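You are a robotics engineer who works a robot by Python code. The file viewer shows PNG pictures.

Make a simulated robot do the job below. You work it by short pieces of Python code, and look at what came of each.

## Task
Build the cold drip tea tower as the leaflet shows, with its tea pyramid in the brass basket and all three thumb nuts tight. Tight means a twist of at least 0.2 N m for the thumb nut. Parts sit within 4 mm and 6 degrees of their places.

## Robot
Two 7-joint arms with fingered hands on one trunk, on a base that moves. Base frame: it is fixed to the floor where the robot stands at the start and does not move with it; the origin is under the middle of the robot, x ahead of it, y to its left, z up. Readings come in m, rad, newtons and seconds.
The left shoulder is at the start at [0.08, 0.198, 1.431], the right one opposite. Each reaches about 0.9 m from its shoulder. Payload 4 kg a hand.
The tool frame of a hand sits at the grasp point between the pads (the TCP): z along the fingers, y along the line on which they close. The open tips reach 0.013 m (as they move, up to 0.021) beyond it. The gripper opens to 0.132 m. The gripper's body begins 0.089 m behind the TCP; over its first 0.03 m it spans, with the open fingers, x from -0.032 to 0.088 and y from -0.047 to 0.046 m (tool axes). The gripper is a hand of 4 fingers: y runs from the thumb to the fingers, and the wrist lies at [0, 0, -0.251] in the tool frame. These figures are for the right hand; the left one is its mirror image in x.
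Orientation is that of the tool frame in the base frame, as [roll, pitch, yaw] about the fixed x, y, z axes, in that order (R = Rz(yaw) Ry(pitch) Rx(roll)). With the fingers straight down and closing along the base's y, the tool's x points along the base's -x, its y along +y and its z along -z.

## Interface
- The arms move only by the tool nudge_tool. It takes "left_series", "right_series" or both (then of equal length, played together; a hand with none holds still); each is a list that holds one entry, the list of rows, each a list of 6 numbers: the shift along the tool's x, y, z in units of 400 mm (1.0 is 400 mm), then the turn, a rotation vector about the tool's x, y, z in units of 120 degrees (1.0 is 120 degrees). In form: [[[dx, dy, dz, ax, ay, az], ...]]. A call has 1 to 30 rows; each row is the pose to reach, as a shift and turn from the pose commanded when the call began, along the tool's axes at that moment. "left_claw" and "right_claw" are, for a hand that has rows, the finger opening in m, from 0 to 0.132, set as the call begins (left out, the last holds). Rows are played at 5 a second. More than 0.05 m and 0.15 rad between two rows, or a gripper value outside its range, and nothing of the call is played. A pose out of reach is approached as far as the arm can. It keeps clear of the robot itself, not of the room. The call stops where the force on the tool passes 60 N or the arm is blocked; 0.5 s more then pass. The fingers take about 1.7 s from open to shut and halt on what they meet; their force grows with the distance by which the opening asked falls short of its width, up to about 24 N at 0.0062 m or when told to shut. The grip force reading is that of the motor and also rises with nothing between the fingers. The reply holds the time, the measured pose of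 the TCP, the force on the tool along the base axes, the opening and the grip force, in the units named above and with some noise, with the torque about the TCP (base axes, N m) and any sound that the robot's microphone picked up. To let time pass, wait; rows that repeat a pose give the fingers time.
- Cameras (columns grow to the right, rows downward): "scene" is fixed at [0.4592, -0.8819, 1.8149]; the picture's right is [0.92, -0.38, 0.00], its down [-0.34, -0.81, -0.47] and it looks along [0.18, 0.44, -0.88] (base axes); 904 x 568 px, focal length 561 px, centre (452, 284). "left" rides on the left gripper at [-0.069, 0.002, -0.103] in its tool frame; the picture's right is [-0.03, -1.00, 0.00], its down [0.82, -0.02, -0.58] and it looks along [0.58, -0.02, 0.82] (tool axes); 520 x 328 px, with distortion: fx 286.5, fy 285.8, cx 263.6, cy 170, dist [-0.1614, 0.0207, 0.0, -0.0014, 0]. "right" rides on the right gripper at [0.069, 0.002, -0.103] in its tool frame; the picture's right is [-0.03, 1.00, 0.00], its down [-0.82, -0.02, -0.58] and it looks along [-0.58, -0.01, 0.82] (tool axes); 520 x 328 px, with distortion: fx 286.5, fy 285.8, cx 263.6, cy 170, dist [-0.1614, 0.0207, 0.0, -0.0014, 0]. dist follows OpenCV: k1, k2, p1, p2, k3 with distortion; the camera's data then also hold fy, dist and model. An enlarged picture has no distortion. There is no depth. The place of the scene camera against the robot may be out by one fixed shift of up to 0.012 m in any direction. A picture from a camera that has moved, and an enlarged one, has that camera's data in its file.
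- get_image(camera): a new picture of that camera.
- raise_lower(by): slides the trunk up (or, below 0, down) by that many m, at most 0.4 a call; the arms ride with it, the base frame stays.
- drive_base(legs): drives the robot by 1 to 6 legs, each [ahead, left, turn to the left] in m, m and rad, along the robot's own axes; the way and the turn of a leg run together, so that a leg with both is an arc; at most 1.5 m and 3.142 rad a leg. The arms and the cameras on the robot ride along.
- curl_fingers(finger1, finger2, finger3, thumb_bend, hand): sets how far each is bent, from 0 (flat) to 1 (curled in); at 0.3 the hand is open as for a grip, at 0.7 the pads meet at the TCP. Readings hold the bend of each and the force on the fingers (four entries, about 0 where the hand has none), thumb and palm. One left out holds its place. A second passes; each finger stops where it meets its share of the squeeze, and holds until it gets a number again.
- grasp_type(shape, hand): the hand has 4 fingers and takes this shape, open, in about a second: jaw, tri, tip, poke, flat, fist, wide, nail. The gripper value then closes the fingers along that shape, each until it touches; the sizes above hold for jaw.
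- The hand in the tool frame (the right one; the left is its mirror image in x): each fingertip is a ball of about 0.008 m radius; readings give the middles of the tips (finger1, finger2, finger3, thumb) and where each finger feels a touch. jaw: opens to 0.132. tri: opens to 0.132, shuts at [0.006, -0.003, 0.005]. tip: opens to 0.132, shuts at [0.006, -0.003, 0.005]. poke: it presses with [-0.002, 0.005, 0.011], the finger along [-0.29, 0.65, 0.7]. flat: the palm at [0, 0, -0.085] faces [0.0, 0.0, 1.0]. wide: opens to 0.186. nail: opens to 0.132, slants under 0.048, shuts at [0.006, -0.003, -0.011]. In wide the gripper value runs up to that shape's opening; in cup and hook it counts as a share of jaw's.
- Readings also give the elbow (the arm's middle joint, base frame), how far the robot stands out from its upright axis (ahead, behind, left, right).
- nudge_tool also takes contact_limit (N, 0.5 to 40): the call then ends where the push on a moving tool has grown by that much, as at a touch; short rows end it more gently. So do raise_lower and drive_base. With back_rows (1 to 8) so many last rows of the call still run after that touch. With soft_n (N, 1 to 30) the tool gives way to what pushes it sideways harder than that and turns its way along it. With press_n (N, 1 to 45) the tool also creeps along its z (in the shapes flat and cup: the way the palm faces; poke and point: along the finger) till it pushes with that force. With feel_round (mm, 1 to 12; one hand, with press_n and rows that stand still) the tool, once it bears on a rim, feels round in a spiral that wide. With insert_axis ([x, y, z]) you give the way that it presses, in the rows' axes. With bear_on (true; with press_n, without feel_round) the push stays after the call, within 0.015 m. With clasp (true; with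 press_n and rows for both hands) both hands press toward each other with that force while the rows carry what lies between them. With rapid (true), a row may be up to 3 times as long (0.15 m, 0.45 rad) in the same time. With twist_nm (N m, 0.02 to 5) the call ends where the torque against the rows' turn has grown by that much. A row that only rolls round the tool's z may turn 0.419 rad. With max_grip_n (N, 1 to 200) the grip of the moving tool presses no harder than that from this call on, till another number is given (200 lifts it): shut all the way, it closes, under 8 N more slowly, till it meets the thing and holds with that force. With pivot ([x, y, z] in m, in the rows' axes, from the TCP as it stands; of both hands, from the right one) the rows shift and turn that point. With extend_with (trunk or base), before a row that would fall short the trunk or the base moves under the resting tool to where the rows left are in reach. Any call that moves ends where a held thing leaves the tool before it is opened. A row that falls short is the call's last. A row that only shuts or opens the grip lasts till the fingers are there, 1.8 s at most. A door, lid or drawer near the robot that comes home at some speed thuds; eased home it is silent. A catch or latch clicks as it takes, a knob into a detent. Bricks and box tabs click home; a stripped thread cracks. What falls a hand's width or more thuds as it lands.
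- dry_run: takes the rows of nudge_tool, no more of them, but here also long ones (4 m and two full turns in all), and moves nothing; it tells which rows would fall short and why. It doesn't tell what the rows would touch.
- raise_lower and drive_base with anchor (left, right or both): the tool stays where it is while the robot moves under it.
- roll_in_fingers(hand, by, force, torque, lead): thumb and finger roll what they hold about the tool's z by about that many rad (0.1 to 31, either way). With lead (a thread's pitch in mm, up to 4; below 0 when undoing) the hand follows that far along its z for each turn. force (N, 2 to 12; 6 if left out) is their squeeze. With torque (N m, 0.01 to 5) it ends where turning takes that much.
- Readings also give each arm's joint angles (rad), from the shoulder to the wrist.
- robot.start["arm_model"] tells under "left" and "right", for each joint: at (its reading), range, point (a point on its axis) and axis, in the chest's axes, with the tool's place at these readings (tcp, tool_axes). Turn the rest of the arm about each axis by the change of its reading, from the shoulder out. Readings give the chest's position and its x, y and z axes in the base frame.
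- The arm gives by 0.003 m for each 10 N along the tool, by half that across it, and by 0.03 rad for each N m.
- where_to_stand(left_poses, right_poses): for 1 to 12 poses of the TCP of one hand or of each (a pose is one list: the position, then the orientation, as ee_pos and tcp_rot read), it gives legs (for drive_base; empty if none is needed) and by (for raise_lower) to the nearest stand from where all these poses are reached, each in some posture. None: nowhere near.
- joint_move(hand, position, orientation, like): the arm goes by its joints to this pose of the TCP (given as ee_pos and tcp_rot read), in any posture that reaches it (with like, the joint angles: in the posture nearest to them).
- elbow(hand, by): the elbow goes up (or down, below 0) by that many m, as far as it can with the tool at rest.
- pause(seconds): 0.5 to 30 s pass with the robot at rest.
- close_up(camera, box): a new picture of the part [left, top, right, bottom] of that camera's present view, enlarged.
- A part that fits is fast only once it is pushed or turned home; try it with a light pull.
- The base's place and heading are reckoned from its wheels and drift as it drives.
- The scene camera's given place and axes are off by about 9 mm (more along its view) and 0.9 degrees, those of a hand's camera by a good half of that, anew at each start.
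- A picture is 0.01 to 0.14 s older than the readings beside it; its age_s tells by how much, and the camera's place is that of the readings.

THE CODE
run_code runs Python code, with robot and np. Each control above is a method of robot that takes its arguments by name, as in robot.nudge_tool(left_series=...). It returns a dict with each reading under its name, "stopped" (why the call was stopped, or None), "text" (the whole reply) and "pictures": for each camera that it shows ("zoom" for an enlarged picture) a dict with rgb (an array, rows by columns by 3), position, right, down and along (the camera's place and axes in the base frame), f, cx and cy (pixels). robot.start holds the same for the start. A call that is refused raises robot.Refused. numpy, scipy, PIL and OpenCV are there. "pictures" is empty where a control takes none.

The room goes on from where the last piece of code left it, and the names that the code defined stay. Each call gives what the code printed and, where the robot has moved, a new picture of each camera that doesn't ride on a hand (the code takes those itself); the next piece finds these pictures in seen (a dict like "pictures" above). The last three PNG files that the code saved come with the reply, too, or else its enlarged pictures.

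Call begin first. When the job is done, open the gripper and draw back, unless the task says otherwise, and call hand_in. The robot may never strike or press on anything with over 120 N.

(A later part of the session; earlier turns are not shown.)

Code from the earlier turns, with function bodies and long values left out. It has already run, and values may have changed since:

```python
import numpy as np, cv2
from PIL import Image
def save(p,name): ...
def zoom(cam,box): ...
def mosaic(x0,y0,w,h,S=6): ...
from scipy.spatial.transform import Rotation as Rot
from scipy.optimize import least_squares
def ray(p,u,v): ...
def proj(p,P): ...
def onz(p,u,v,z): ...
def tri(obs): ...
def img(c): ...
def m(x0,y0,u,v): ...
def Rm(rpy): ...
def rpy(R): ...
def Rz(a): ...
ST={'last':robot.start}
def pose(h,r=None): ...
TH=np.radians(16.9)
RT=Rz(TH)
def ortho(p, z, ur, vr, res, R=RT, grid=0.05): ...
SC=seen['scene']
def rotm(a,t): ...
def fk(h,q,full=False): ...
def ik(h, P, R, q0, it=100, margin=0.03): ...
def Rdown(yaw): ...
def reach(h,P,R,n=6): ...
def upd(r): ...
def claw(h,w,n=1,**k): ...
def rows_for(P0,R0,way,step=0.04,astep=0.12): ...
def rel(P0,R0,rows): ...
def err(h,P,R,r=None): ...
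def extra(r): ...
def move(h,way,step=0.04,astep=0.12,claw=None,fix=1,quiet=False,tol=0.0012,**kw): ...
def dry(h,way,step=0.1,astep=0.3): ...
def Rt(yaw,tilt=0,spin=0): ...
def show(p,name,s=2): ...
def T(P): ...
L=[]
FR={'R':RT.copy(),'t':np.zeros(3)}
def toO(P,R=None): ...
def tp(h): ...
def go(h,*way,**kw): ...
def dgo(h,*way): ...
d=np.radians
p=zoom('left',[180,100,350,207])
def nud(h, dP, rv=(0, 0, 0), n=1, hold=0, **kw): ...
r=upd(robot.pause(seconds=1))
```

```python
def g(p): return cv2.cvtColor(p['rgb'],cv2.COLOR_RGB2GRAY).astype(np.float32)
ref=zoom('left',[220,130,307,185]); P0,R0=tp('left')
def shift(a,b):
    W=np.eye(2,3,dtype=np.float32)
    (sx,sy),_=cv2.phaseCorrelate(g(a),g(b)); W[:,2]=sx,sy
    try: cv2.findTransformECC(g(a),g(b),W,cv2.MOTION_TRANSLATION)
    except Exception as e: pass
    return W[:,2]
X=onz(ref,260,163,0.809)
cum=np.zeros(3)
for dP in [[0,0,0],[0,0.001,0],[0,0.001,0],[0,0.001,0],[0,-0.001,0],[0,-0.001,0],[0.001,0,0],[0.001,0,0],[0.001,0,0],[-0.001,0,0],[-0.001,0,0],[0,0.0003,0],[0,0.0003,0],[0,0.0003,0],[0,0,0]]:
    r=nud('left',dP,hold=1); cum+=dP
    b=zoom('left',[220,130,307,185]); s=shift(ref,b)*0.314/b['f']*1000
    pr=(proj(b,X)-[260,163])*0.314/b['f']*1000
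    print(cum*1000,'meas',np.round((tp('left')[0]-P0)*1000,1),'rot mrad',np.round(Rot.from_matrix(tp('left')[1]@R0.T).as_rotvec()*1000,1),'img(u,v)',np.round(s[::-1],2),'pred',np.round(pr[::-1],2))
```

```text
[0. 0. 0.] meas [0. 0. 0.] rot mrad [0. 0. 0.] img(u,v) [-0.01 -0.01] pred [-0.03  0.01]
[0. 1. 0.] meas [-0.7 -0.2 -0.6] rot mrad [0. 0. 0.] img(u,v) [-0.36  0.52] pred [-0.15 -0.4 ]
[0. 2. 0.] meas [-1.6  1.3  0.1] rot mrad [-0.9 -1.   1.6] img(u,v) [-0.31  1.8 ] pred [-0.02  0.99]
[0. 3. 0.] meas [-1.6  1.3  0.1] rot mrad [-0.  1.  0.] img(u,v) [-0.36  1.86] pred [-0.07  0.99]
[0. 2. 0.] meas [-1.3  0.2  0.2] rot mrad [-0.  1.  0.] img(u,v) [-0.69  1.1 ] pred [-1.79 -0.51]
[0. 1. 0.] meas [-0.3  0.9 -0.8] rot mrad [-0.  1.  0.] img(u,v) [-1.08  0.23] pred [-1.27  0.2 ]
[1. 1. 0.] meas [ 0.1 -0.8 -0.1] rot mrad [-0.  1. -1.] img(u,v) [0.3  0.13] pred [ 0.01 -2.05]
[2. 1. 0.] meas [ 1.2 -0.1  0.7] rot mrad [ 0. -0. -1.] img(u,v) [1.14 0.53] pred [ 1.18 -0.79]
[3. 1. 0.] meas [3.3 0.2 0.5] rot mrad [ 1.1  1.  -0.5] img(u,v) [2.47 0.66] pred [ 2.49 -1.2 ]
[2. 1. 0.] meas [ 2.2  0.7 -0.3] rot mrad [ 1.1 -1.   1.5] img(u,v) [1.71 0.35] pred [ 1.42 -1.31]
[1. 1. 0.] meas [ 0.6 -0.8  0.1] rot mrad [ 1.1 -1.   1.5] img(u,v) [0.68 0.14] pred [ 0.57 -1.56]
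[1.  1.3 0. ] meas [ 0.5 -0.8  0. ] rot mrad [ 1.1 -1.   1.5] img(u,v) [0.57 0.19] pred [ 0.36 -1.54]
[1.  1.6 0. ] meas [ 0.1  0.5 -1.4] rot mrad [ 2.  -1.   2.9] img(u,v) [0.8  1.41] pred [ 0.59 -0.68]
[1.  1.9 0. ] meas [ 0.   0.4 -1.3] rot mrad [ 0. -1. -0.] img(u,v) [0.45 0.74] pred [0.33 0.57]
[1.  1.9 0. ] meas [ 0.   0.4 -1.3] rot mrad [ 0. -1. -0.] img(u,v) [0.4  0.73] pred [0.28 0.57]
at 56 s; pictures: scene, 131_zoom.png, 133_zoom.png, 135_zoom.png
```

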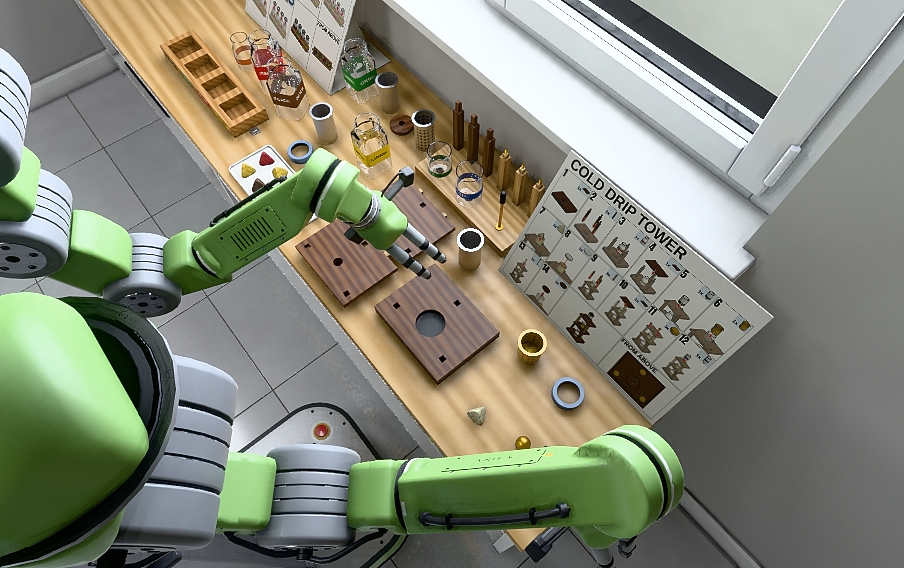

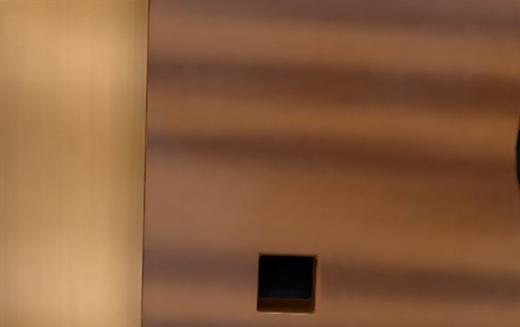

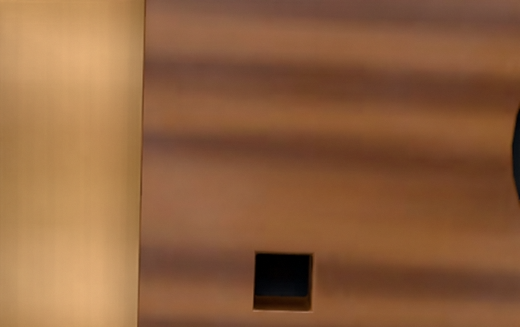

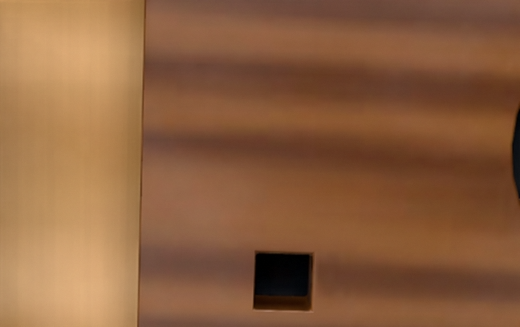

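```python
CAL={'left':np.zeros(6),'right':np.zeros(6),'scene':np.zeros(6)}
FRS={'R':RT.copy(),'t':np.zeros(3)}  # for the scene camera (fixed)
def fixcam(p,cam,cal=None,fr=None):
    fr=fr or (FRS if cam=='scene' else FR); c=CAL[cam] if cal is None else cal
    R=np.array([p['right'],p['down'],p['along']]).T
    U,_,Vt=np.linalg.svd(R); R=U@Vt
    pos=np.array(p['position'])+R@c[:3]; R=R@Rot.from_rotvec(c[3:]).as_matrix()
    pos=fr['R'].T@(pos-fr['t']); R=fr['R'].T@R
    q=dict(p); q.update(position=pos,right=R[:,0],down=R[:,1],along=R[:,2],cam=cam,raw={k:p[k] for k in ['position','right','down','along','f','cx','cy']})
    return q
def view(cam): return fixcam(img(cam),cam)
def zview(cam,box): return fixcam(zoom(cam,box),cam)
SZ={'left':(520,328),'right':(520,328),'scene':(904,568)}
def zat(cam,P,k=4,base=None):
    base=base or view(cam); u,v=proj(base,P); W,H=SZ[cam]; w,h=W/k,H/k
    if not(0<=u<W and 0<=v<H) or (np.array(P)-base['position'])@base['along']<0: return None
    x0=np.clip(u-w/2,0,W-w); y0=np.clip(v-h/2,0,H-h)
    return zview(cam,[x0,y0,x0+w,y0+h])
def patch(p,C,half=0.015,res=0.0001,R=np.eye(3)):
    s=np.arange(-half,half+res/2,res); X,Y=np.meshgrid(-s,-s,indexing='ij')
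    P=np.stack([X.ravel(),Y.ravel(),np.zeros(X.size)],1)@R.T+np.array(C)
    uv=proj(p,P).reshape(X.shape+(2,)).astype(np.float32)
    return cv2.remap(p['rgb'],uv[...,0],uv[...,1],cv2.INTER_CUBIC,borderMode=cv2.BORDER_REPLICATE)
def findsq(p,C,w=0.011,half=0.018):
    res=0.0001; o=patch(p,C,half,res); a=cv2.GaussianBlur(np.log(o[...,0].astype(np.float32)+25),(0,0),1.2)
    gy,gx=np.gradient(a); n=int(round(w/res)); best=None
    bx=cv2.blur(gx,(1,int(n*0.75))); by=cv2.blur(gy,(int(n*0.75),1))
    for nn in range(n-6,n+7,2):
        hh=nn//2; f=lambda z: np.sqrt(np.maximum(z,0))
        sc=f(-np.roll(bx,hh,1))+f(np.roll(bx,hh-nn,1))+f(-np.roll(by,hh,0))+f(np.roll(by,hh-nn,0))
        sc[:hh+3]=0;sc[-hh-3:]=0;sc[:,:hh+3]=0;sc[:,-hh-3:]=0
        i,j=np.unravel_index(sc.argmax(),sc.shape)
        if best is None or sc[i,j]>best[0]: best=(sc[i,j],i,j,nn)
    s,i,j,nn=best
    X=np.array(C)+[half-i*res,half-j*res,0]
    cv2.rectangle(o,(j-nn//2,i-nn//2),(j+nn//2,i+nn//2),(0,255,0),1)
    return X,s,nn*res,o
LM={'b0':T([0.5447,-0.3868,0.809]),'b1':T([0.5868,-0.5256,0.809]),'b2':T([0.658,-0.428,0.809])}
for k,(u,v) in {'n0':(165,517),'n1':(400,802),'n2':(508,503),'f0':(527,285),'f1':(768,545),'f2':(857,271)}.items():
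    LM[k]=T(onz(SC,*m(280,160,u,v),0.806))
print(LM)
def collect(cam,keys,k=4):
    base=view(cam); out=[]; ims=[]
    for key in keys:
        u,v=proj(base,LM[key])
        if cam!='scene':
            if not(10<u<510 and 10<v<318): continue
            if v>90 and not (140<u<380): continue
        z=zat(cam,LM[key],k,base)
        if z is None: continue
        X,s,w,o=findsq(z,LM[key]); uv=proj(z,X)
        cv2.putText(o,'%s %.2f %.1f'%(key,s,w*1000),(5,30),0,1,(255,255,0),2)
        ims.append(cv2.resize(o,(150,150),interpolation=cv2.INTER_AREA))
        out.append(dict(key=key,raw=z['raw'],uv=uv,s=s,w=w,X=X,cam=cam))
    return out,ims
def sheet(ims,name,n=10):
    ims=list(ims)
    while len(ims)%n: ims.append(np.zeros_like(ims[0]))
    Image.fromarray(np.vstack([np.hstack(ims[i:i+n]) for i in range(0,len(ims),n)])).save(name)
o,ims=collect('left',LM); o2,ims2=collect('scene',LM,6)
for x in o+o2: print(x['cam'],x['key'],x['X'],x['s'],x['w'])
sheet(ims+ims2,'a.png',8)
```

```text
{'b0': array([ 0.4087, -0.5284,  0.809 ]), 'b1': array([ 0.4087, -0.6735,  0.809 ]), 'b2': array([ 0.5052, -0.6008,  0.809 ]), 'n0': array([ 0.3476, -0.2947,  0.806 ]), 'n1': array([ 0.3477, -0.441 ,  0.806 ]), 'n2': array([ 0.4444, -0.3667,  0.806 ]), 'f0': array([ 0.5043, -0.2938,  0.806 ]), 'f1': array([ 0.505 , -0.4389,  0.806 ]), 'f2': array([ 0.6018, -0.3656,  0.806 ])}
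left b0 [ 0.4071 -0.5246  0.809 ] 1.6780758 0.0108
left b2 [ 0.5006 -0.5959  0.809 ] 1.731782 0.0108
left n1 [ 0.347 -0.439  0.806] 1.4789509 0.011000000000000001
left f1 [ 0.5008 -0.4405  0.806 ] 1.7027757 0.011000000000000001
scene b0 [ 0.4088 -0.528   0.809 ] 2.2157114 0.0112
scene b1 [ 0.4092 -0.6732  0.809 ] 2.267115 0.0112
scene b2 [ 0.5059 -0.6     0.809 ] 2.2113652 0.0114
scene n0 [ 0.3471 -0.295   0.806 ] 1.5304737 0.0114
scene n1 [ 0.3477 -0.4405  0.806 ] 2.0227044 0.0112
scene n2 [ 0.4444 -0.3667  0.806 ] 1.8310876 0.0114
scene f0 [ 0.4991 -0.3015  0.806 ] 0.70833623 0.0106
scene f1 [ 0.5049 -0.4389  0.806 ] 1.7783419 0.0112
scene f2 [ 0.6019 -0.3651  0.806 ] 1.9879966 0.0114
at 56 s; pictures: a.png
```

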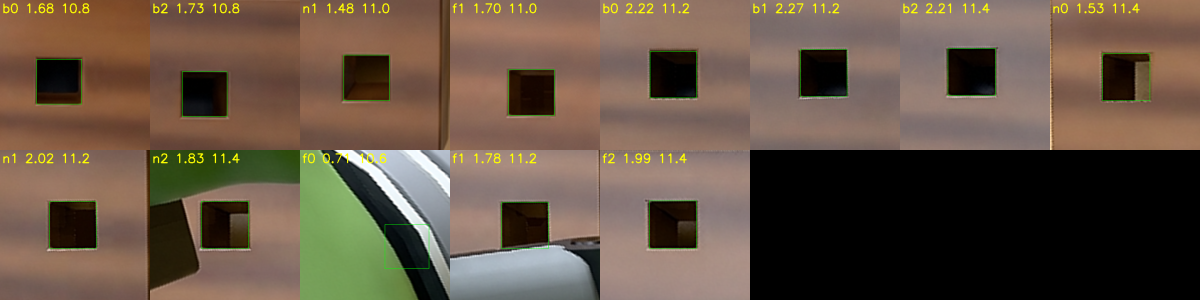

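```python
OBS=[]; vid=0
def addview(cam,keys=None):
    global vid
    o,ims=collect(cam,keys or LM); vid+=1
    for x in o: x['vid']=vid
    OBS.extend(o); return ims
ims=addview('left')
for P,R in [([0.48,-0.59,0.96],Rt(0,d(25))),([0.50,-0.59,1.0],Rt(d(-35),d(5))),([0.40,-0.56,0.94],Rt(d(-50),d(40))),([0.42,-0.48,1.0],Rt(d(-75),d(30))),
            ([0.45,-0.40,1.02],Rt(d(-30),d(30))),([0.48,-0.37,1.0],Rt(0,d(35))),([0.46,-0.37,0.93],Rt(d(30),d(25))),([0.55,-0.42,0.98],Rt(d(20),d(5))),([0.48,-0.47,1.02],rotm([1,0,0],d(-22))@Rt(0,d(25))),([0.45,-0.45,1.02],rotm([1,0,0],d(18))@Rt(0,d(25)))]:
    r=go('left',(P,R),fix=0)
    if r['stopped']: break
    robot.pause(seconds=0.5)
    ims+=addview('left')
sheet(ims,'a.png',12)
```

```text
left at [ 0.4823 -0.589   0.962 ] err mm [-2.3 -1.  -2. ] deg [-0.1  0.  -0.1] F [0.8 0.1 0.2] w 0.1322
left at [ 0.4985 -0.5916  0.9986] err mm [1.5 1.6 1.4] deg [-0.   0.1  0. ] F [ 1.  -0.5 -0.3] w 0.1322
  ! None left hand out of reach, approached as far as the arm can: row 5 (row 5: joint 5 at its end (1 is at the shoulder); short by 0.01 m and 0.052 rad)
  ! short
left at [ 0.4249 -0.567   0.9549] err mm [-24.9   7.  -14.9] deg [-6.  -6.2 -3.7] F [0.1 0.2 0.3] w 0.1322
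  ! None left hand out of reach, approached as far as the arm can: row 3 (row 3: joint 5, 7 at its end (1 is at the shoulder); short by 0.021 m and 0.105 rad)
  ! short
left at [ 0.4231 -0.532   0.9717] err mm [-3.1 52.  28.3] deg [  1.1   0.2 -17.5] F [-0.4  0.2  0. ] w 0.1322
left at [ 0.4479 -0.4004  1.0192] err mm [2.1 0.4 0.8] deg [-0.1 -0.4  0. ] F [-0.2 -0.7  0.5] w 0.1322
left at [ 0.4824 -0.3712  0.9997] err mm [-2.4  1.2  0.3] deg [-0.1  0.4  0.2] F [ 0.3 -0.2  0. ] w 0.1322
left at [ 0.4588 -0.3661  0.9296] err mm [ 1.2 -3.9  0.4] deg [-0.1 -0.3 -0.1] F [-0.6  0.2  0.1] w 0.1322
left at [ 0.5487 -0.4217  0.9826] err mm [ 1.3  1.7 -2.6] deg [ 0.1  0.  -0. ] F [0.9 0.2 0.8] w 0.1322
left at [ 0.482  -0.4722  1.0206] err mm [-2.   2.2 -0.6] deg [-0.3  0.3 -0. ] F [ 0.7 -0.5  0.3] w 0.1322
left at [ 0.4493 -0.4508  1.0185] err mm [0.7 0.8 1.5] deg [-0.1 -0.4  0.3] F [-0.6 -0.6 -0.6] w 0.1322
at 75 s; pictures: scene, a.png
```

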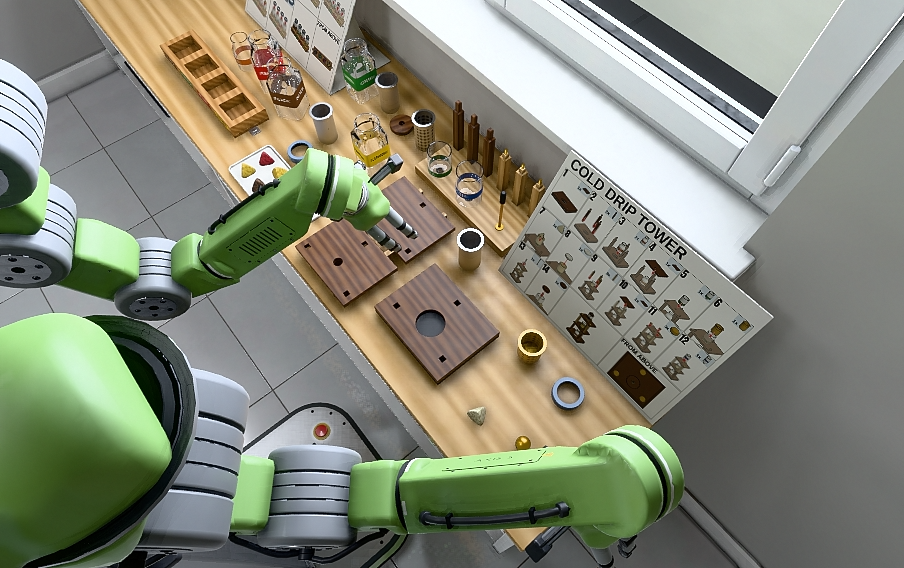

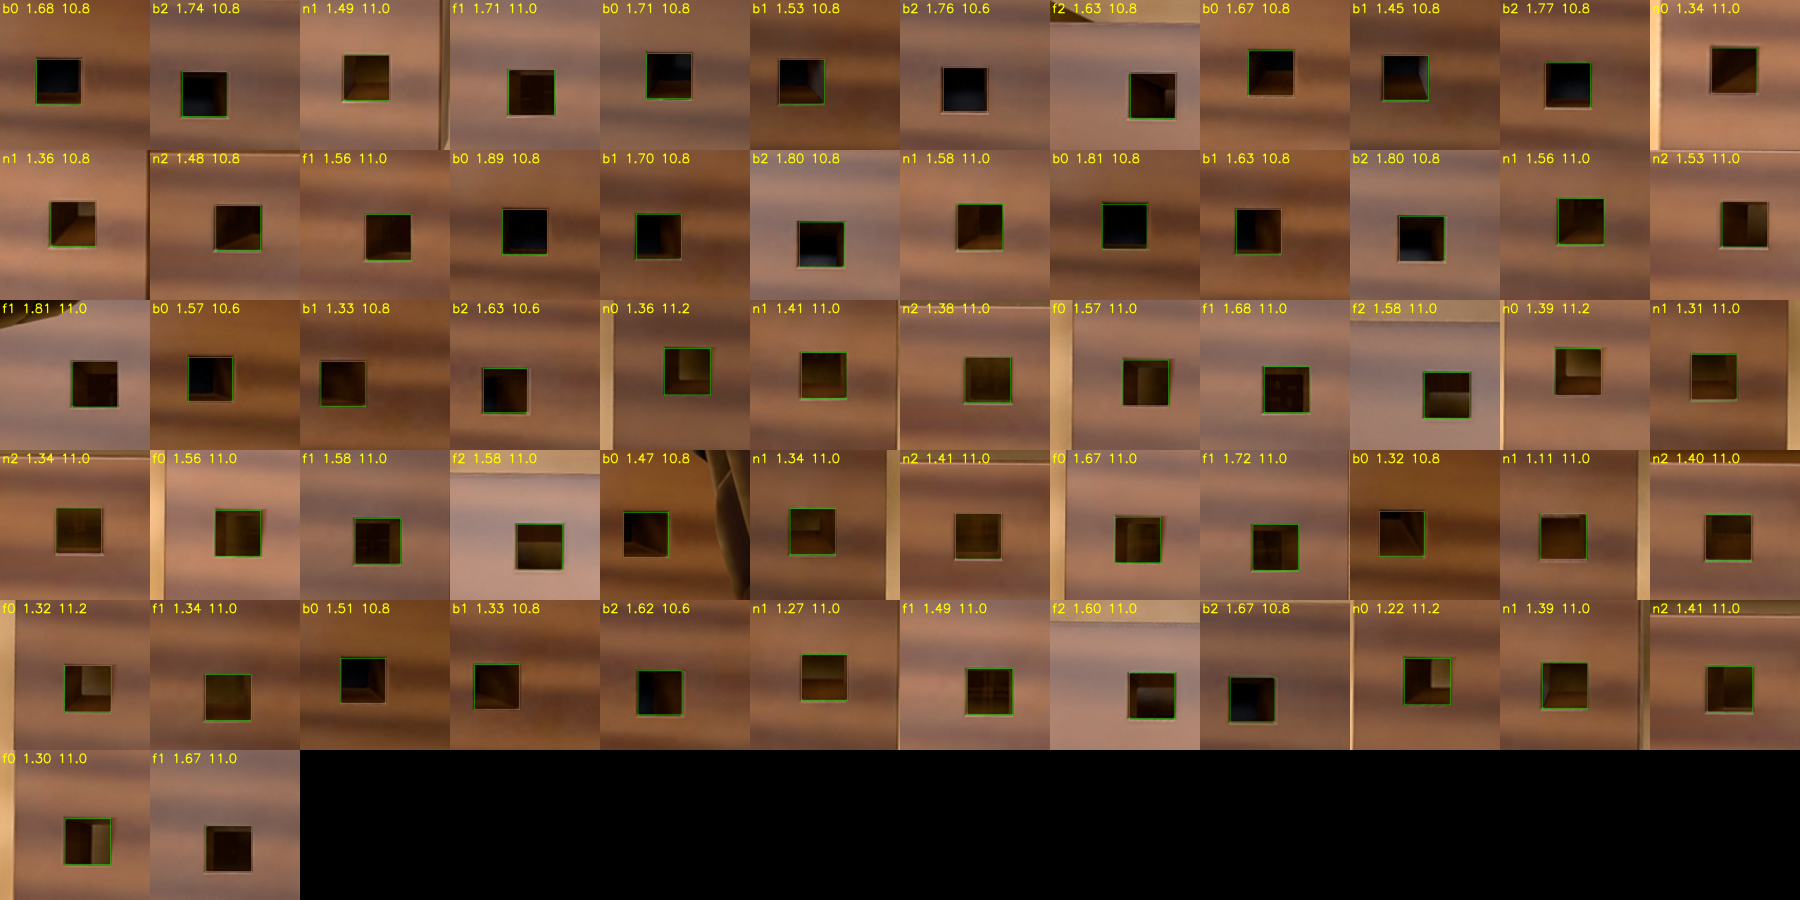

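```python
def ok(h,*way,pr=True):
    w=[];Rp=tp(h)[1]
    for x in way:
        P,R=x if isinstance(x,tuple) else (x,Rp)
        w.append(toO(P,R)); Rp=R
    P0,R0=pose(h); rows=rows_for(P0,R0,w,0.06,0.2)
    if len(rows)>30: rows=rows_for(P0,R0,w,0.15,0.4)
    r=robot.dry_run(**{h+'_series':[rel(P0,R0,rows)]})
    good='every row is in reach' in r['text']
    if not good and pr: print('dry:',extra(r)[:700])
    return good
def sgo(h,*way,**kw):
    if not ok(h,*way): return None
    return go(h,*way,**kw)
sgo('left',([0.48,-0.15,1.08],Rt(0,d(30))),fix=0)
ims=addview('scene')
for P,R in [([0.40,-0.80,1.0],Rt(d(30),0)),([0.38,-0.60,1.0],Rt(d(10),0)),([0.40,-0.59,0.93],Rt(0,d(-10))),([0.48,-0.56,1.0],Rt(d(20),d(-25))),([0.47,-0.62,0.97],Rt(d(80),d(-5))),
            ([0.47,-0.70,0.92],Rt(d(90),d(15))),([0.47,-0.50,1.0],Rt(d(60),d(-15))),([0.40,-0.50,0.97],Rt(d(-20),d(-5))),([0.36,-0.62,0.98],rotm([1,0,0],d(20))@Rt(0,0)),([0.36,-0.72,0.92],Rt(d(45),d(20)))]:
    r=sgo('right',(P,R),fix=0)
    if r is None: continue
    if r['stopped']: break
    robot.pause(seconds=0.5)
    ims+=addview('right')
sheet(ims,'a.png',12)
```

```text
left at [ 0.4798 -0.147   1.0753] err mm [ 0.2 -3.   4.7] deg [ 0.5  0.2 -0. ] F [-0.3  0.2  0. ] w 0.1322
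right at [ 0.3993 -0.8036  0.9999] err mm [0.7 3.6 0.1] deg [-0.2 -0.  -0. ] F [-1.4 -0.  -0.7] w 0.1314
right at [ 0.3768 -0.5978  0.998 ] err mm [ 3.2 -2.2  2. ] deg [ 0.4 -0.2 -0.2] F [-0.3 -0.3 -0.1] w 0.1314
right at [ 0.4029 -0.5909  0.9305] err mm [-2.9  0.9 -0.5] deg [-0.1 -0.1  0.2] F [-0.1  0.3 -0.3] w 0.1314
right at [ 0.4783 -0.5578  1.0004] err mm [ 1.7 -2.2 -0.4] deg [-0.2  0.2  0.2] F [-0.  -0.8 -0.2] w 0.1314
right at [ 0.4708 -0.6222  0.9706] err mm [-0.8  2.2 -0.6] deg [-0.  -0.1 -0.3] F [-0.2 -0.2 -0.4] w 0.1314
right at [ 0.4688 -0.7009  0.9198] err mm [1.2 0.9 0.2] deg [0.3 0.  0.2] F [-0.4  0.1 -0.7] w 0.1314
right at [ 0.4699 -0.4995  1.0027] err mm [ 0.1 -0.5 -2.7] deg [-0.1  0.1 -0.2] F [ 0.3 -0.9 -1.1] w 0.1314
right at [ 0.4008 -0.4996  0.9688] err mm [-0.8 -0.4  1.2] deg [ 0.1 -0.   0.4] F [-0.2  0.3  0.3] w 0.1314
right at [ 0.3619 -0.6196  0.9764] err mm [-1.9 -0.4  3.6] deg [-0.3  0.3  0. ] F [ 0.5  0.7 -0.3] w 0.1314
right at [ 0.3601 -0.721   0.9235] err mm [-0.1  1.  -3.5] deg [ 0.4 -0.3 -0.3] F [-0.2  0.3  0.3] w 0.1314
at 100 s; pictures: scene, a.png
```

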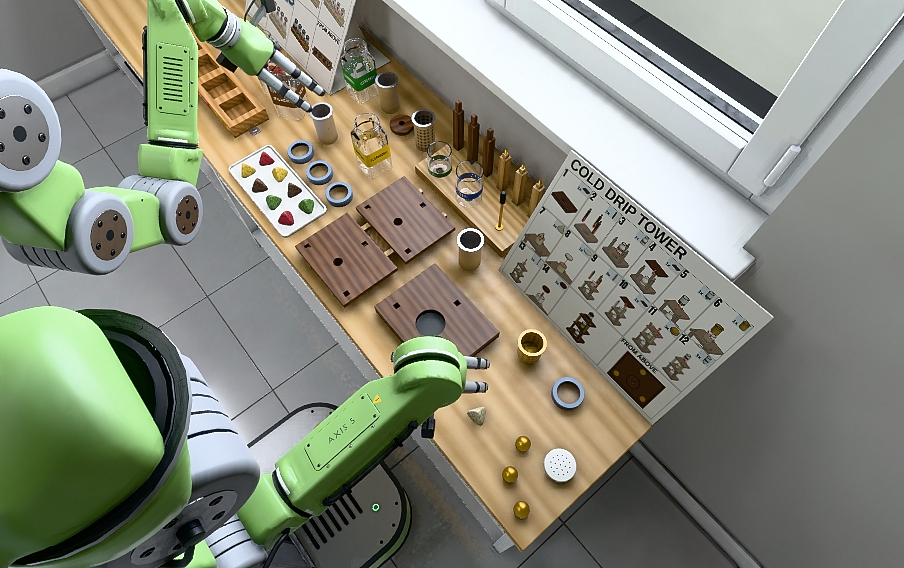

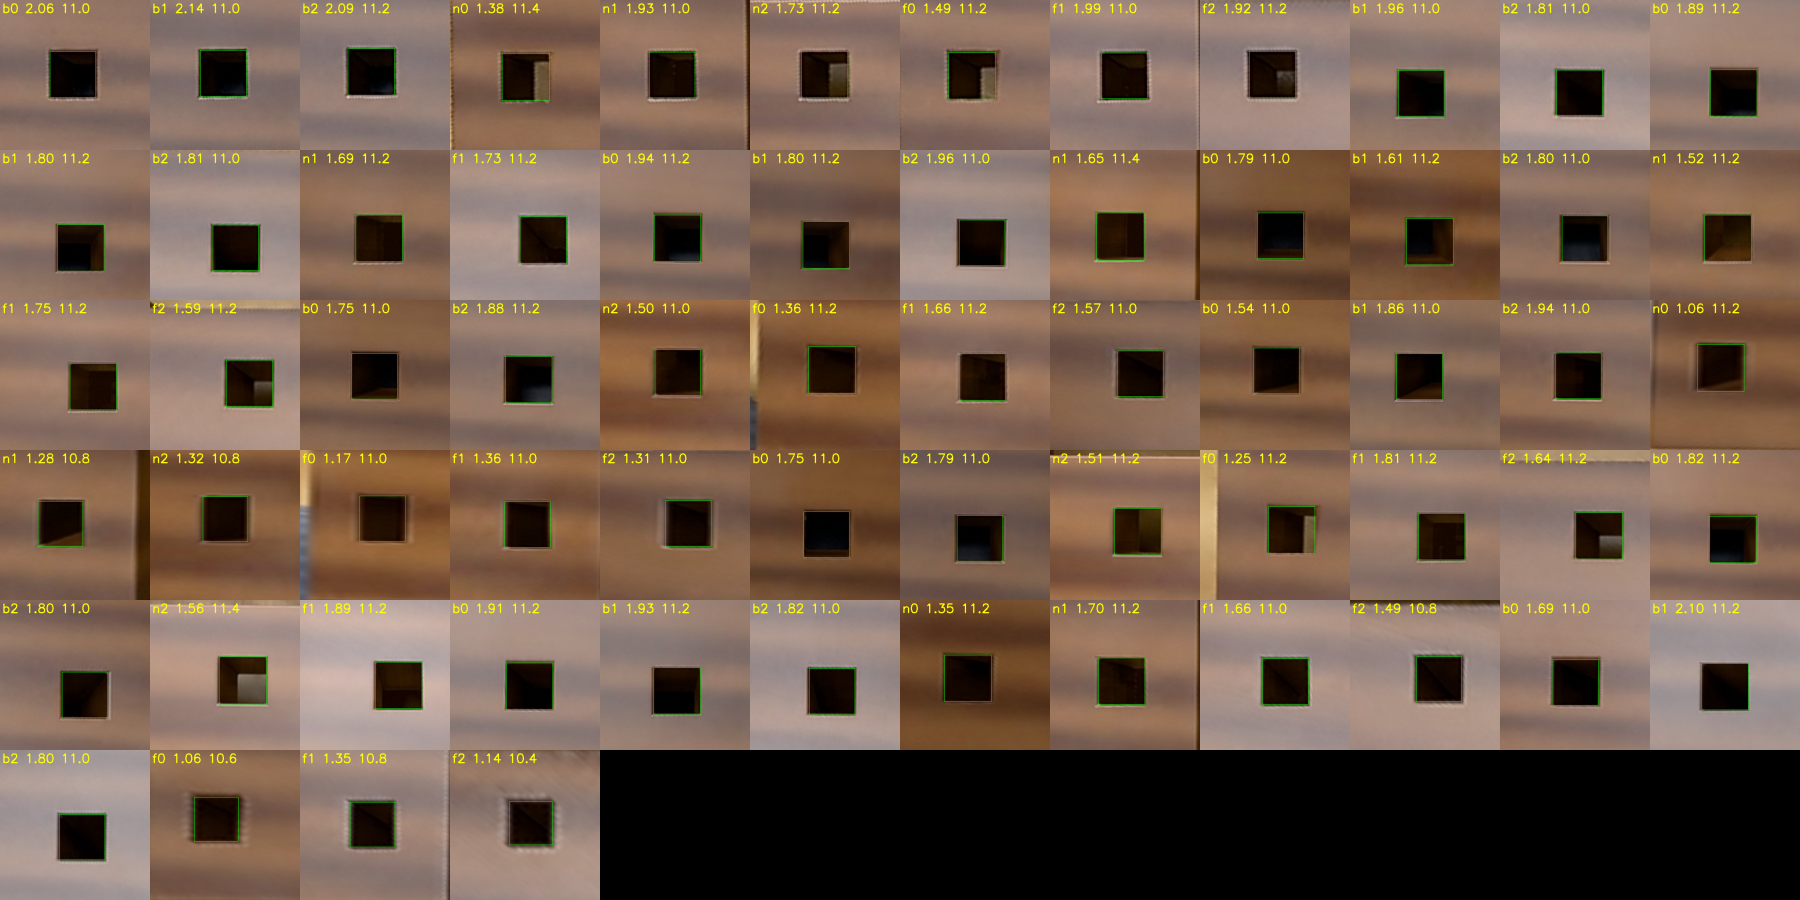

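```python
def BA(OBS,keys,fsc=True,armoff=True):
    vids=sorted(set(o['vid'] for o in OBS if o['cam']!='scene'))
    nk=len(keys)
    def unpack(x):
        L={k:x[3*i:3*i+3] for i,k in enumerate(keys)}; j=3*nk
        C={'left':x[j:j+6],'right':x[j+6:j+12],'scene':x[j+12:j+18]}; j+=18
        F={'left':x[j],'right':x[j+1],'scene':x[j+2]}; j+=3
        AO=x[j:j+3]; j+=3
        V={v:x[j+6*i:j+6*i+6] for i,v in enumerate(vids)}
        return L,C,F,AO,V
    def res(x,det=False):
        L,C,F,AO,V=unpack(x); r=[]
        for o in OBS:
            c=C[o['cam']]+(V[o['vid']] if o['cam']!='scene' else 0)
            q=fixcam(o['raw'],o['cam'],c); q['f']=q['f']*(1+F[o['cam']])
            if o['cam']=='right': q['position']=q['position']+AO
            dist=(L[o['key']]-q['position'])@q['along']
            r.append((proj(q,L[o['key']])-o['uv'])*dist/q['f']/0.00012)
        r=np.concatenate(r)
        if det: return r
        pri=[V[v]/np.array([.0006]*3+[.0012]*3) for v in vids]+[C['left']/np.array([.004]*3+[.007]*3),C['right']/np.array([.004]*3+[.007]*3),C['scene']/np.array([.015]*3+[.015]*3)]
        pri+=[np.array(list(F.values()))/(0.01 if fsc else 1e-6),AO/(0.003 if armoff else 1e-6)]
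        return np.concatenate([r]+pri)
    x0=np.concatenate([LM[k] for k in keys]+[np.zeros(24+6*len(vids))])
    s=least_squares(res,x0,x_scale=0.001,loss='soft_l1',f_scale=2)
    L,C,F,AO,V=unpack(s.x)
    print('rms mm',np.std(res(s.x,True))*0.12,'cost',s.cost,'F',F,'AO',AO*1000)
    for k in C: print(k,C[k]*1000)
    print('view noise',np.std([V[v] for v in vids],0)*1000)
    for k in L: print(k,L[k])
    return L,C,F,AO
import time; t=time.time()
b1=BA(OBS,list(LM),True,True); b2=BA(OBS,list(LM),False,False); print(time.time()-t)
```

```text
rms mm 0.04205317586731971 cost 40.41532840879347 F {'left': np.float64(0.0006822984410085859), 'right': np.float64(0.0023783900558111224), 'scene': np.float64(0.0007095042815867455)} AO [-1.2354 -0.0035 -1.5165]
left [ 1.3902  3.3555 -3.2976  4.7221  2.6258 -2.4286]
right [ 2.8468 -1.5604  1.0911 -5.5548 -1.7229 -3.1337]
scene [-2.5739 -3.3629  9.2914 -7.2791 -0.853  11.7556]
view noise [0.4665 0.3874 0.4659 0.4493 0.5793 0.6445]
b0 [ 0.4048 -0.5278  0.8071]
b1 [ 0.4037 -0.6716  0.8069]
b2 [ 0.5002 -0.6004  0.8069]
n0 [ 0.3454 -0.298   0.8071]
n1 [ 0.3447 -0.4418  0.8071]
n2 [ 0.4409 -0.3703  0.807 ]
f0 [ 0.5003 -0.2987  0.8071]
f1 [ 0.4996 -0.4425  0.8071]
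f2 [ 0.5958 -0.3711  0.807 ]
rms mm 0.04326585347463052 cost 44.16582736277245 F {'left': np.float64(2.2279669607011217e-10), 'right': np.float64(1.025794697244191e-09), 'scene': np.float64(-3.131159216036543e-11)} AO [-0.  0. -0.]
left [ 1.1953  3.0231 -4.0577  5.1062  2.7822 -3.1675]
right [ 2.9633 -2.075   2.144  -5.1229 -1.5308 -3.7693]
scene [-1.7441 -4.1796  9.1963 -7.2508 -1.0965 11.0274]
view noise [0.5266 0.4269 0.4463 0.4584 0.6814 0.6505]
b0 [ 0.4055 -0.5278  0.8078]
b1 [ 0.4046 -0.6717  0.8077]
b2 [ 0.501  -0.6004  0.8077]
n0 [ 0.3459 -0.2979  0.8078]
n1 [ 0.3453 -0.4418  0.8078]
n2 [ 0.4415 -0.3701  0.8077]
f0 [ 0.5009 -0.2985  0.8078]
f1 [ 0.5003 -0.4424  0.8078]
f2 [ 0.5965 -0.3709  0.8077]
171.67468428611755
at 100 s; pictures: none, as the robot has not moved
```

```python
LM.update(b2[0]); CAL.update({k:np.array(v) for k,v in b2[1].items()})
sgo('right',([0.50,-0.50,0.95],Rt(d(15),d(35))),fix=0); robot.pause(seconds=0.5)
RA=view('right'); show(RA,'a.png')
def rot180(p):
    q=dict(p); H,W=p['rgb'].shape[:2]
    q.update(rgb=p['rgb'][::-1,::-1].copy(),right=-p['right'],down=-p['down'],cx=W-1-p['cx'],cy=H-1-p['cy']); return q
def big(cam,box,k=6):
    # mosaic of enlarged pictures: returns an undistorted pinhole picture covering the box
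    base=view(cam); W,H=SZ[cam]; w,h=W/k,H/k
    x0,y0,x1,y1=box; tiles=[]
    nx=max(1,int(np.ceil((x1-x0)/(w*0.9)))); ny=max(1,int(np.ceil((y1-y0)/(h*0.9))))
    for yy in (np.linspace(y0,y1-h,ny) if ny>1 else [(y0+y1-h)/2]):
        for xx in (np.linspace(x0,x1-w,nx) if nx>1 else [(x0+x1-w)/2]):
            xx=np.clip(xx,0,W-w); yy=np.clip(yy,0,H-h)
            tiles.append(zview(cam,[xx,yy,xx+w,yy+h]))
    f=base['f']*k; t0=tiles[0]
    cs=np.array([ray(base,u,v) for u in (x0,(x0+x1)/2,x1) for v in (y0,(y0+y1)/2,y1)])
    xs=cs@base['right']/(cs@base['along'])*f; ys=cs@base['down']/(cs@base['along'])*f
    cx,cy=-xs.min(),-ys.min(); Wn,Hn=int(np.ptp(xs)),int(np.ptp(ys))
    acc=np.zeros((Hn,Wn,3),np.float32); wt=np.zeros((Hn,Wn),np.float32)+1e-6
    for t in tiles:
        s=t['f']/f; M=np.array([[s,0,t['cx']-cx*s],[0,s,t['cy']-cy*s]])
        hh,ww=t['rgb'].shape[:2]; mk=np.minimum.outer(np.minimum(np.arange(hh),np.arange(hh)[::-1]),np.minimum(np.arange(ww),np.arange(ww)[::-1])).astype(np.float32)
        a=cv2.warpAffine(t['rgb'],M,(Wn,Hn),flags=cv2.WARP_INVERSE_MAP|cv2.INTER_CUBIC); mm=cv2.warpAffine(mk,M,(Wn,Hn),flags=cv2.WARP_INVERSE_MAP)
        acc+=a*mm[...,None]; wt+=mm
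    q=dict(t0); q.update(rgb=(acc/wt[...,None]).clip(0,255).astype(np.uint8),f=f,cx=cx,cy=cy); q.pop('dist',None); q.pop('fy',None)
    return q
RB=rot180(big('right',[140,100,400,300],5)); save(RB,'b.png')
```

```text
right at [ 0.5003 -0.4991  0.9491] err mm [-0.3 -0.9  0.9] deg [0.3 0.1 0.1] F [0.4 1.7 0.1] w 0.1314
at 103 s; pictures: scene, a.png, b.png
```

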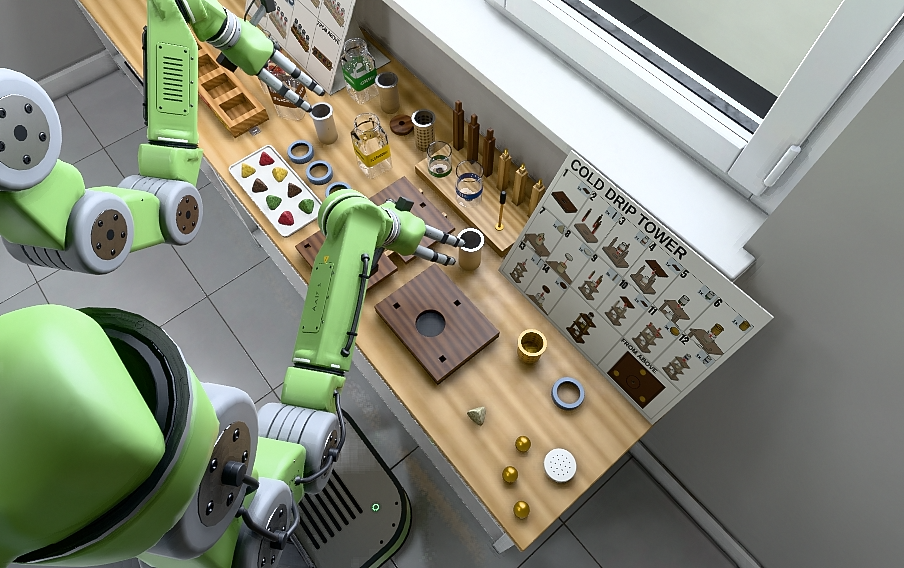

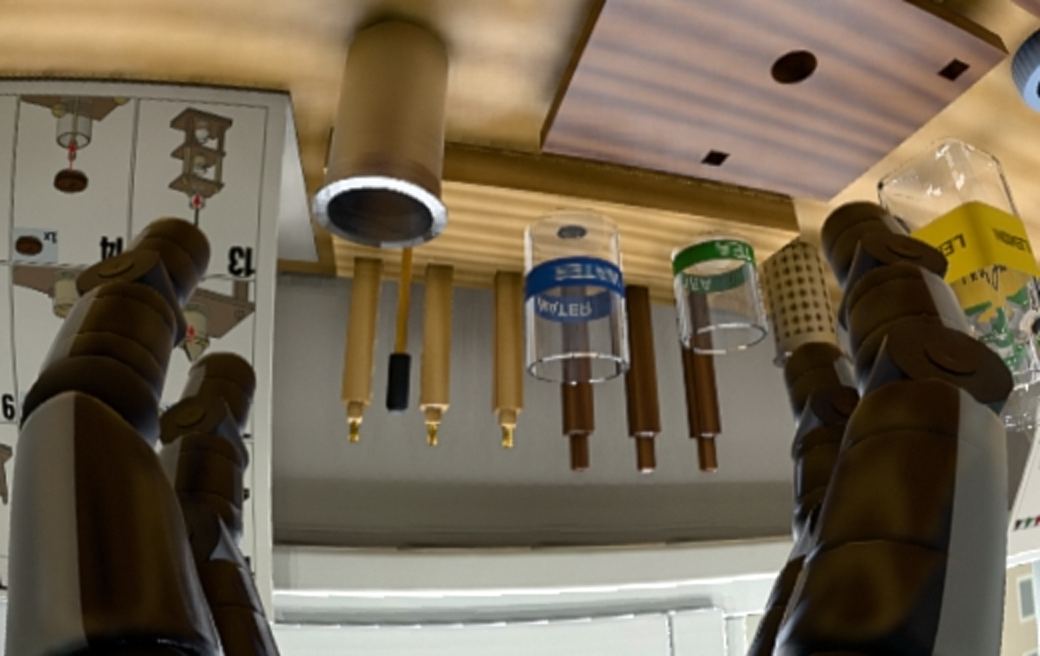

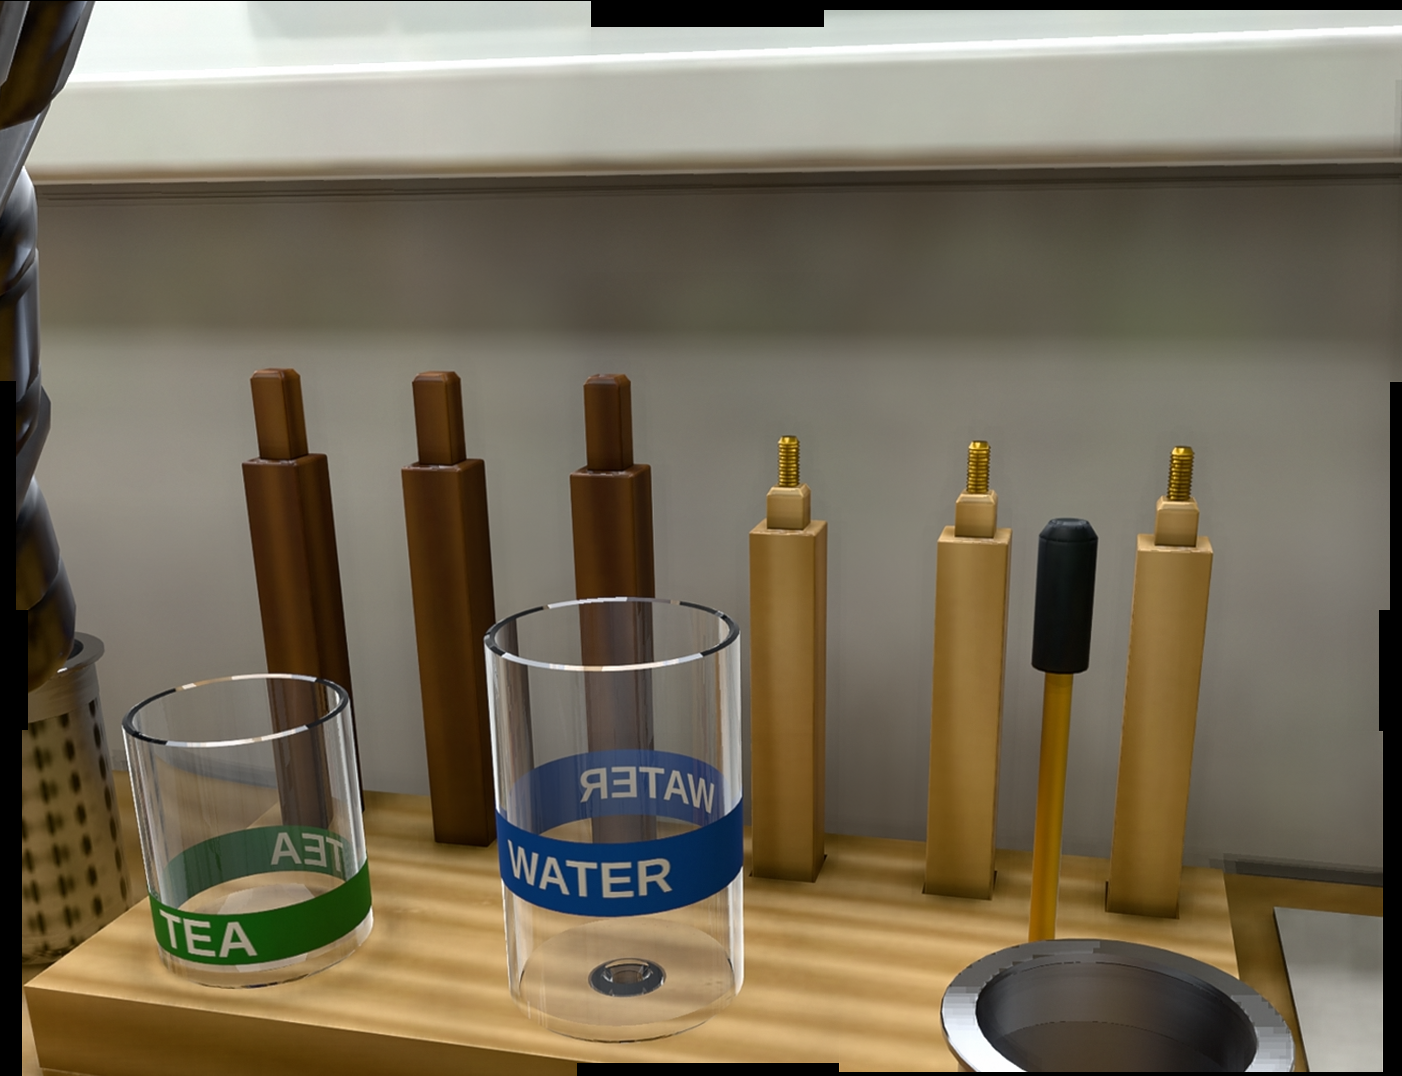

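```python
def scp(x0,y0,u,v): return (SCf,x0+u/6,y0+v/6)
SCf=fixcam(SC,'scene')
pts={'d0top':((472,131),(276,371)),'d1top':((566,212),(437,374)),'d2top':((661,296),(608,377)),
'l0top':((757,414),(789,437)),'l1top':((858,504),(980,442)),'l2top':((963,596),(1183,448)),
'rodtop':((740,677),(1068,522)),'tea rim':((357,425),(236,709)),'water rim':((539,547),(612,632)),
'd1 foot corner':((551,508),(478,846)),'d1 shoulder corner':((559,291),(462,472)),
'l0 foot':((729,672),(815,881)),'l0 shoulder':((751,491),(815,535)),'l1 shoulder':((849,580),(1005,545)),'l1 foot':((822,759),(993,898)),'rack corner':((209,515),(25,985))}
for k,(a,b) in pts.items(): print(k,*tri([scp(380,80,*a),(RB,*b)]))
print('leaflet BL',*tri([(SCf,499,271),(RA,289/2,92/2)]))
# sill front top edge: planes from the two cameras
def line2(pa,a1,a2,pb,b):
    n=np.cross(ray(pa,*a1),ray(pa,*a2)); dd=ray(pb,*b)
    return pb['position']+dd*((pa['position']-pb['position'])@n)/(dd@n)
print('sill',line2(SCf,(380+590/6,80),(380+1130/6,80+440/6),RB,(700,55)),line2(SCf,(380+590/6,80),(380+1130/6,80+440/6),RB,(700,170)))
print('leaflet TL',line2(RA,(289/2,92/2),(272/2,560/2),SCf,(571,150)))
print('table z', *tri([(SCf,280+1138/6,160+665/6),(RA,400/2,20/2)]))
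```

```text
d0top [ 0.7611 -0.2965  0.9472] [0.0, 0.0]
d1top [ 0.7613 -0.3462  0.9471] [0.1, 0.1]
d2top [ 0.7607 -0.3962  0.9472] [0.2, 0.2]
l0top [ 0.7603 -0.4462  0.9325] [0.0, 0.0]
l1top [ 0.7597 -0.4963  0.9326] [0.0, 0.0]
l2top [ 0.7596 -0.5461  0.9324] [0.0, 0.0]
rodtop [ 0.6846 -0.5209  0.9284] [0.4, 0.4]
tea rim [ 0.6862 -0.3207  0.8725] [0.7, 0.7]
water rim [ 0.6859 -0.4209  0.8986] [0.4, 0.4]
d1 foot corner [ 0.7513 -0.3536  0.8079] [1.6, 1.6]
d1 shoulder corner [ 0.752  -0.3552  0.922 ] [0.6, 0.6]
l0 foot [ 0.751  -0.4557  0.8079] [0.0, 0.0]
l0 shoulder [ 0.7516 -0.4552  0.9083] [0.3, 0.3]
l1 shoulder [ 0.7513 -0.5045  0.9078] [0.2, 0.2]
l1 foot [ 0.7504 -0.5062  0.8082] [0.2, 0.2]
rack corner [ 0.6497 -0.275   0.8089] [0.3, 0.3]
leaflet BL [ 0.6257 -0.5889  0.7791] [0.6, 0.6]
sill [ 0.7753 -0.4197  1.0269] [ 0.7959 -0.4135  0.9997]
leaflet TL [ 0.7725 -0.5883  1.0444]
table z [ 0.5898 -0.5373  0.7546] [2.6, 2.6]
at 103 s; pictures: none, as the robot has not moved
```

```python
Y0=d(-0.35)
PIN=np.array([0.018,0,0.005])     # near pair of the left hand
RP=Rt(Y0,d(40))
def tcp_for(P,R,off): return np.array(P,float)-R@off
DP=[np.array([0.7613,-0.2964,0.922]),np.array([0.7610,-0.3463,0.922]),np.array([0.7607,-0.3962,0.922])]
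sgo('right',([0.50,-0.62,0.97],Rt(d(45),d(35))),fix=0)
G=tcp_for(DP[0]+[0,0,-0.008],RP,PIN); print(G)
print(ok('left',([0.62,-0.30,1.06],RP),G+[0,0,0.07],G,G+[0,0,0.05],[0.62,-0.35,1.08]))
sgo('left',([0.62,-0.30,1.06],RP),G+[-0.02,0,0.07],claw=0.032)
robot.pause(seconds=0.5)
r=ST['last']; print(r['left_fingertips'],r['left_joint angles'],r['chest position'])
LA=view('left'); show(LA,'a.png'); RA=view('right'); 
RB=rot180(big('right',[170,120,380,328],4)); save(RB,'b.png')
```

```text
dry: right hand would fall short: row 3 (row 3: joint 5 at its end (1 is at the shoulder); short by 0.024 m and 0.105 rad; another posture of the arm reaches the last pose; with extend_with the robot looks for a place from which the rows are in reach) | right fingertips at the last pose, as now bent (base frame): [[0.587, -0.424, 0.956], [0.601, -0.398, 0.977], [0.731, -0.468, 0.976], [0.717, -0.494, 0.956]]
[ 0.7719 -0.2965  0.9294]
dry: left hand would fall short: row 7, 8, 9, 10 (row 7: joint 3, 5 at its end (1 is at the shoulder); short by 0.02 m and 0.017 rad; another posture of the arm reaches the last pose; with extend_with the robot looks for a place from which the rows are in reach) | left fingertips at the last pose, as now bent (base frame): [[0.69, -0.081, 1.091], [0.663, -0.089, 1.068], [0.705, -0.231, 1.069], [0.732, -0.223, 1.092]]
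False
  ! None left hand out of reach, approached as far as the arm can: row 10 (row 10: joint 5 at its end (1 is at the shoulder); short by 0.019 m and 0.0 rad)
  ! short
left at [ 0.7373 -0.2982  1.0101] err mm [ 14.6   1.7 -10.7] deg [0.1 0.1 0.1] F [-0.  -0.4  1.3] w 0.0324
[[-0.0183, 0.0239, 0.0045], [0.0185, 0.0236, 0.0048], [0.0176, -0.0242, 0.0051], [-0.0184, -0.0233, 0.005]] [0.18, 0.475, 0.154, 1.255, 2.866, 1.408, -2.157] [0.1634, -0.555, 1.4078]
at 106 s; pictures: scene, a.png, b.png
```

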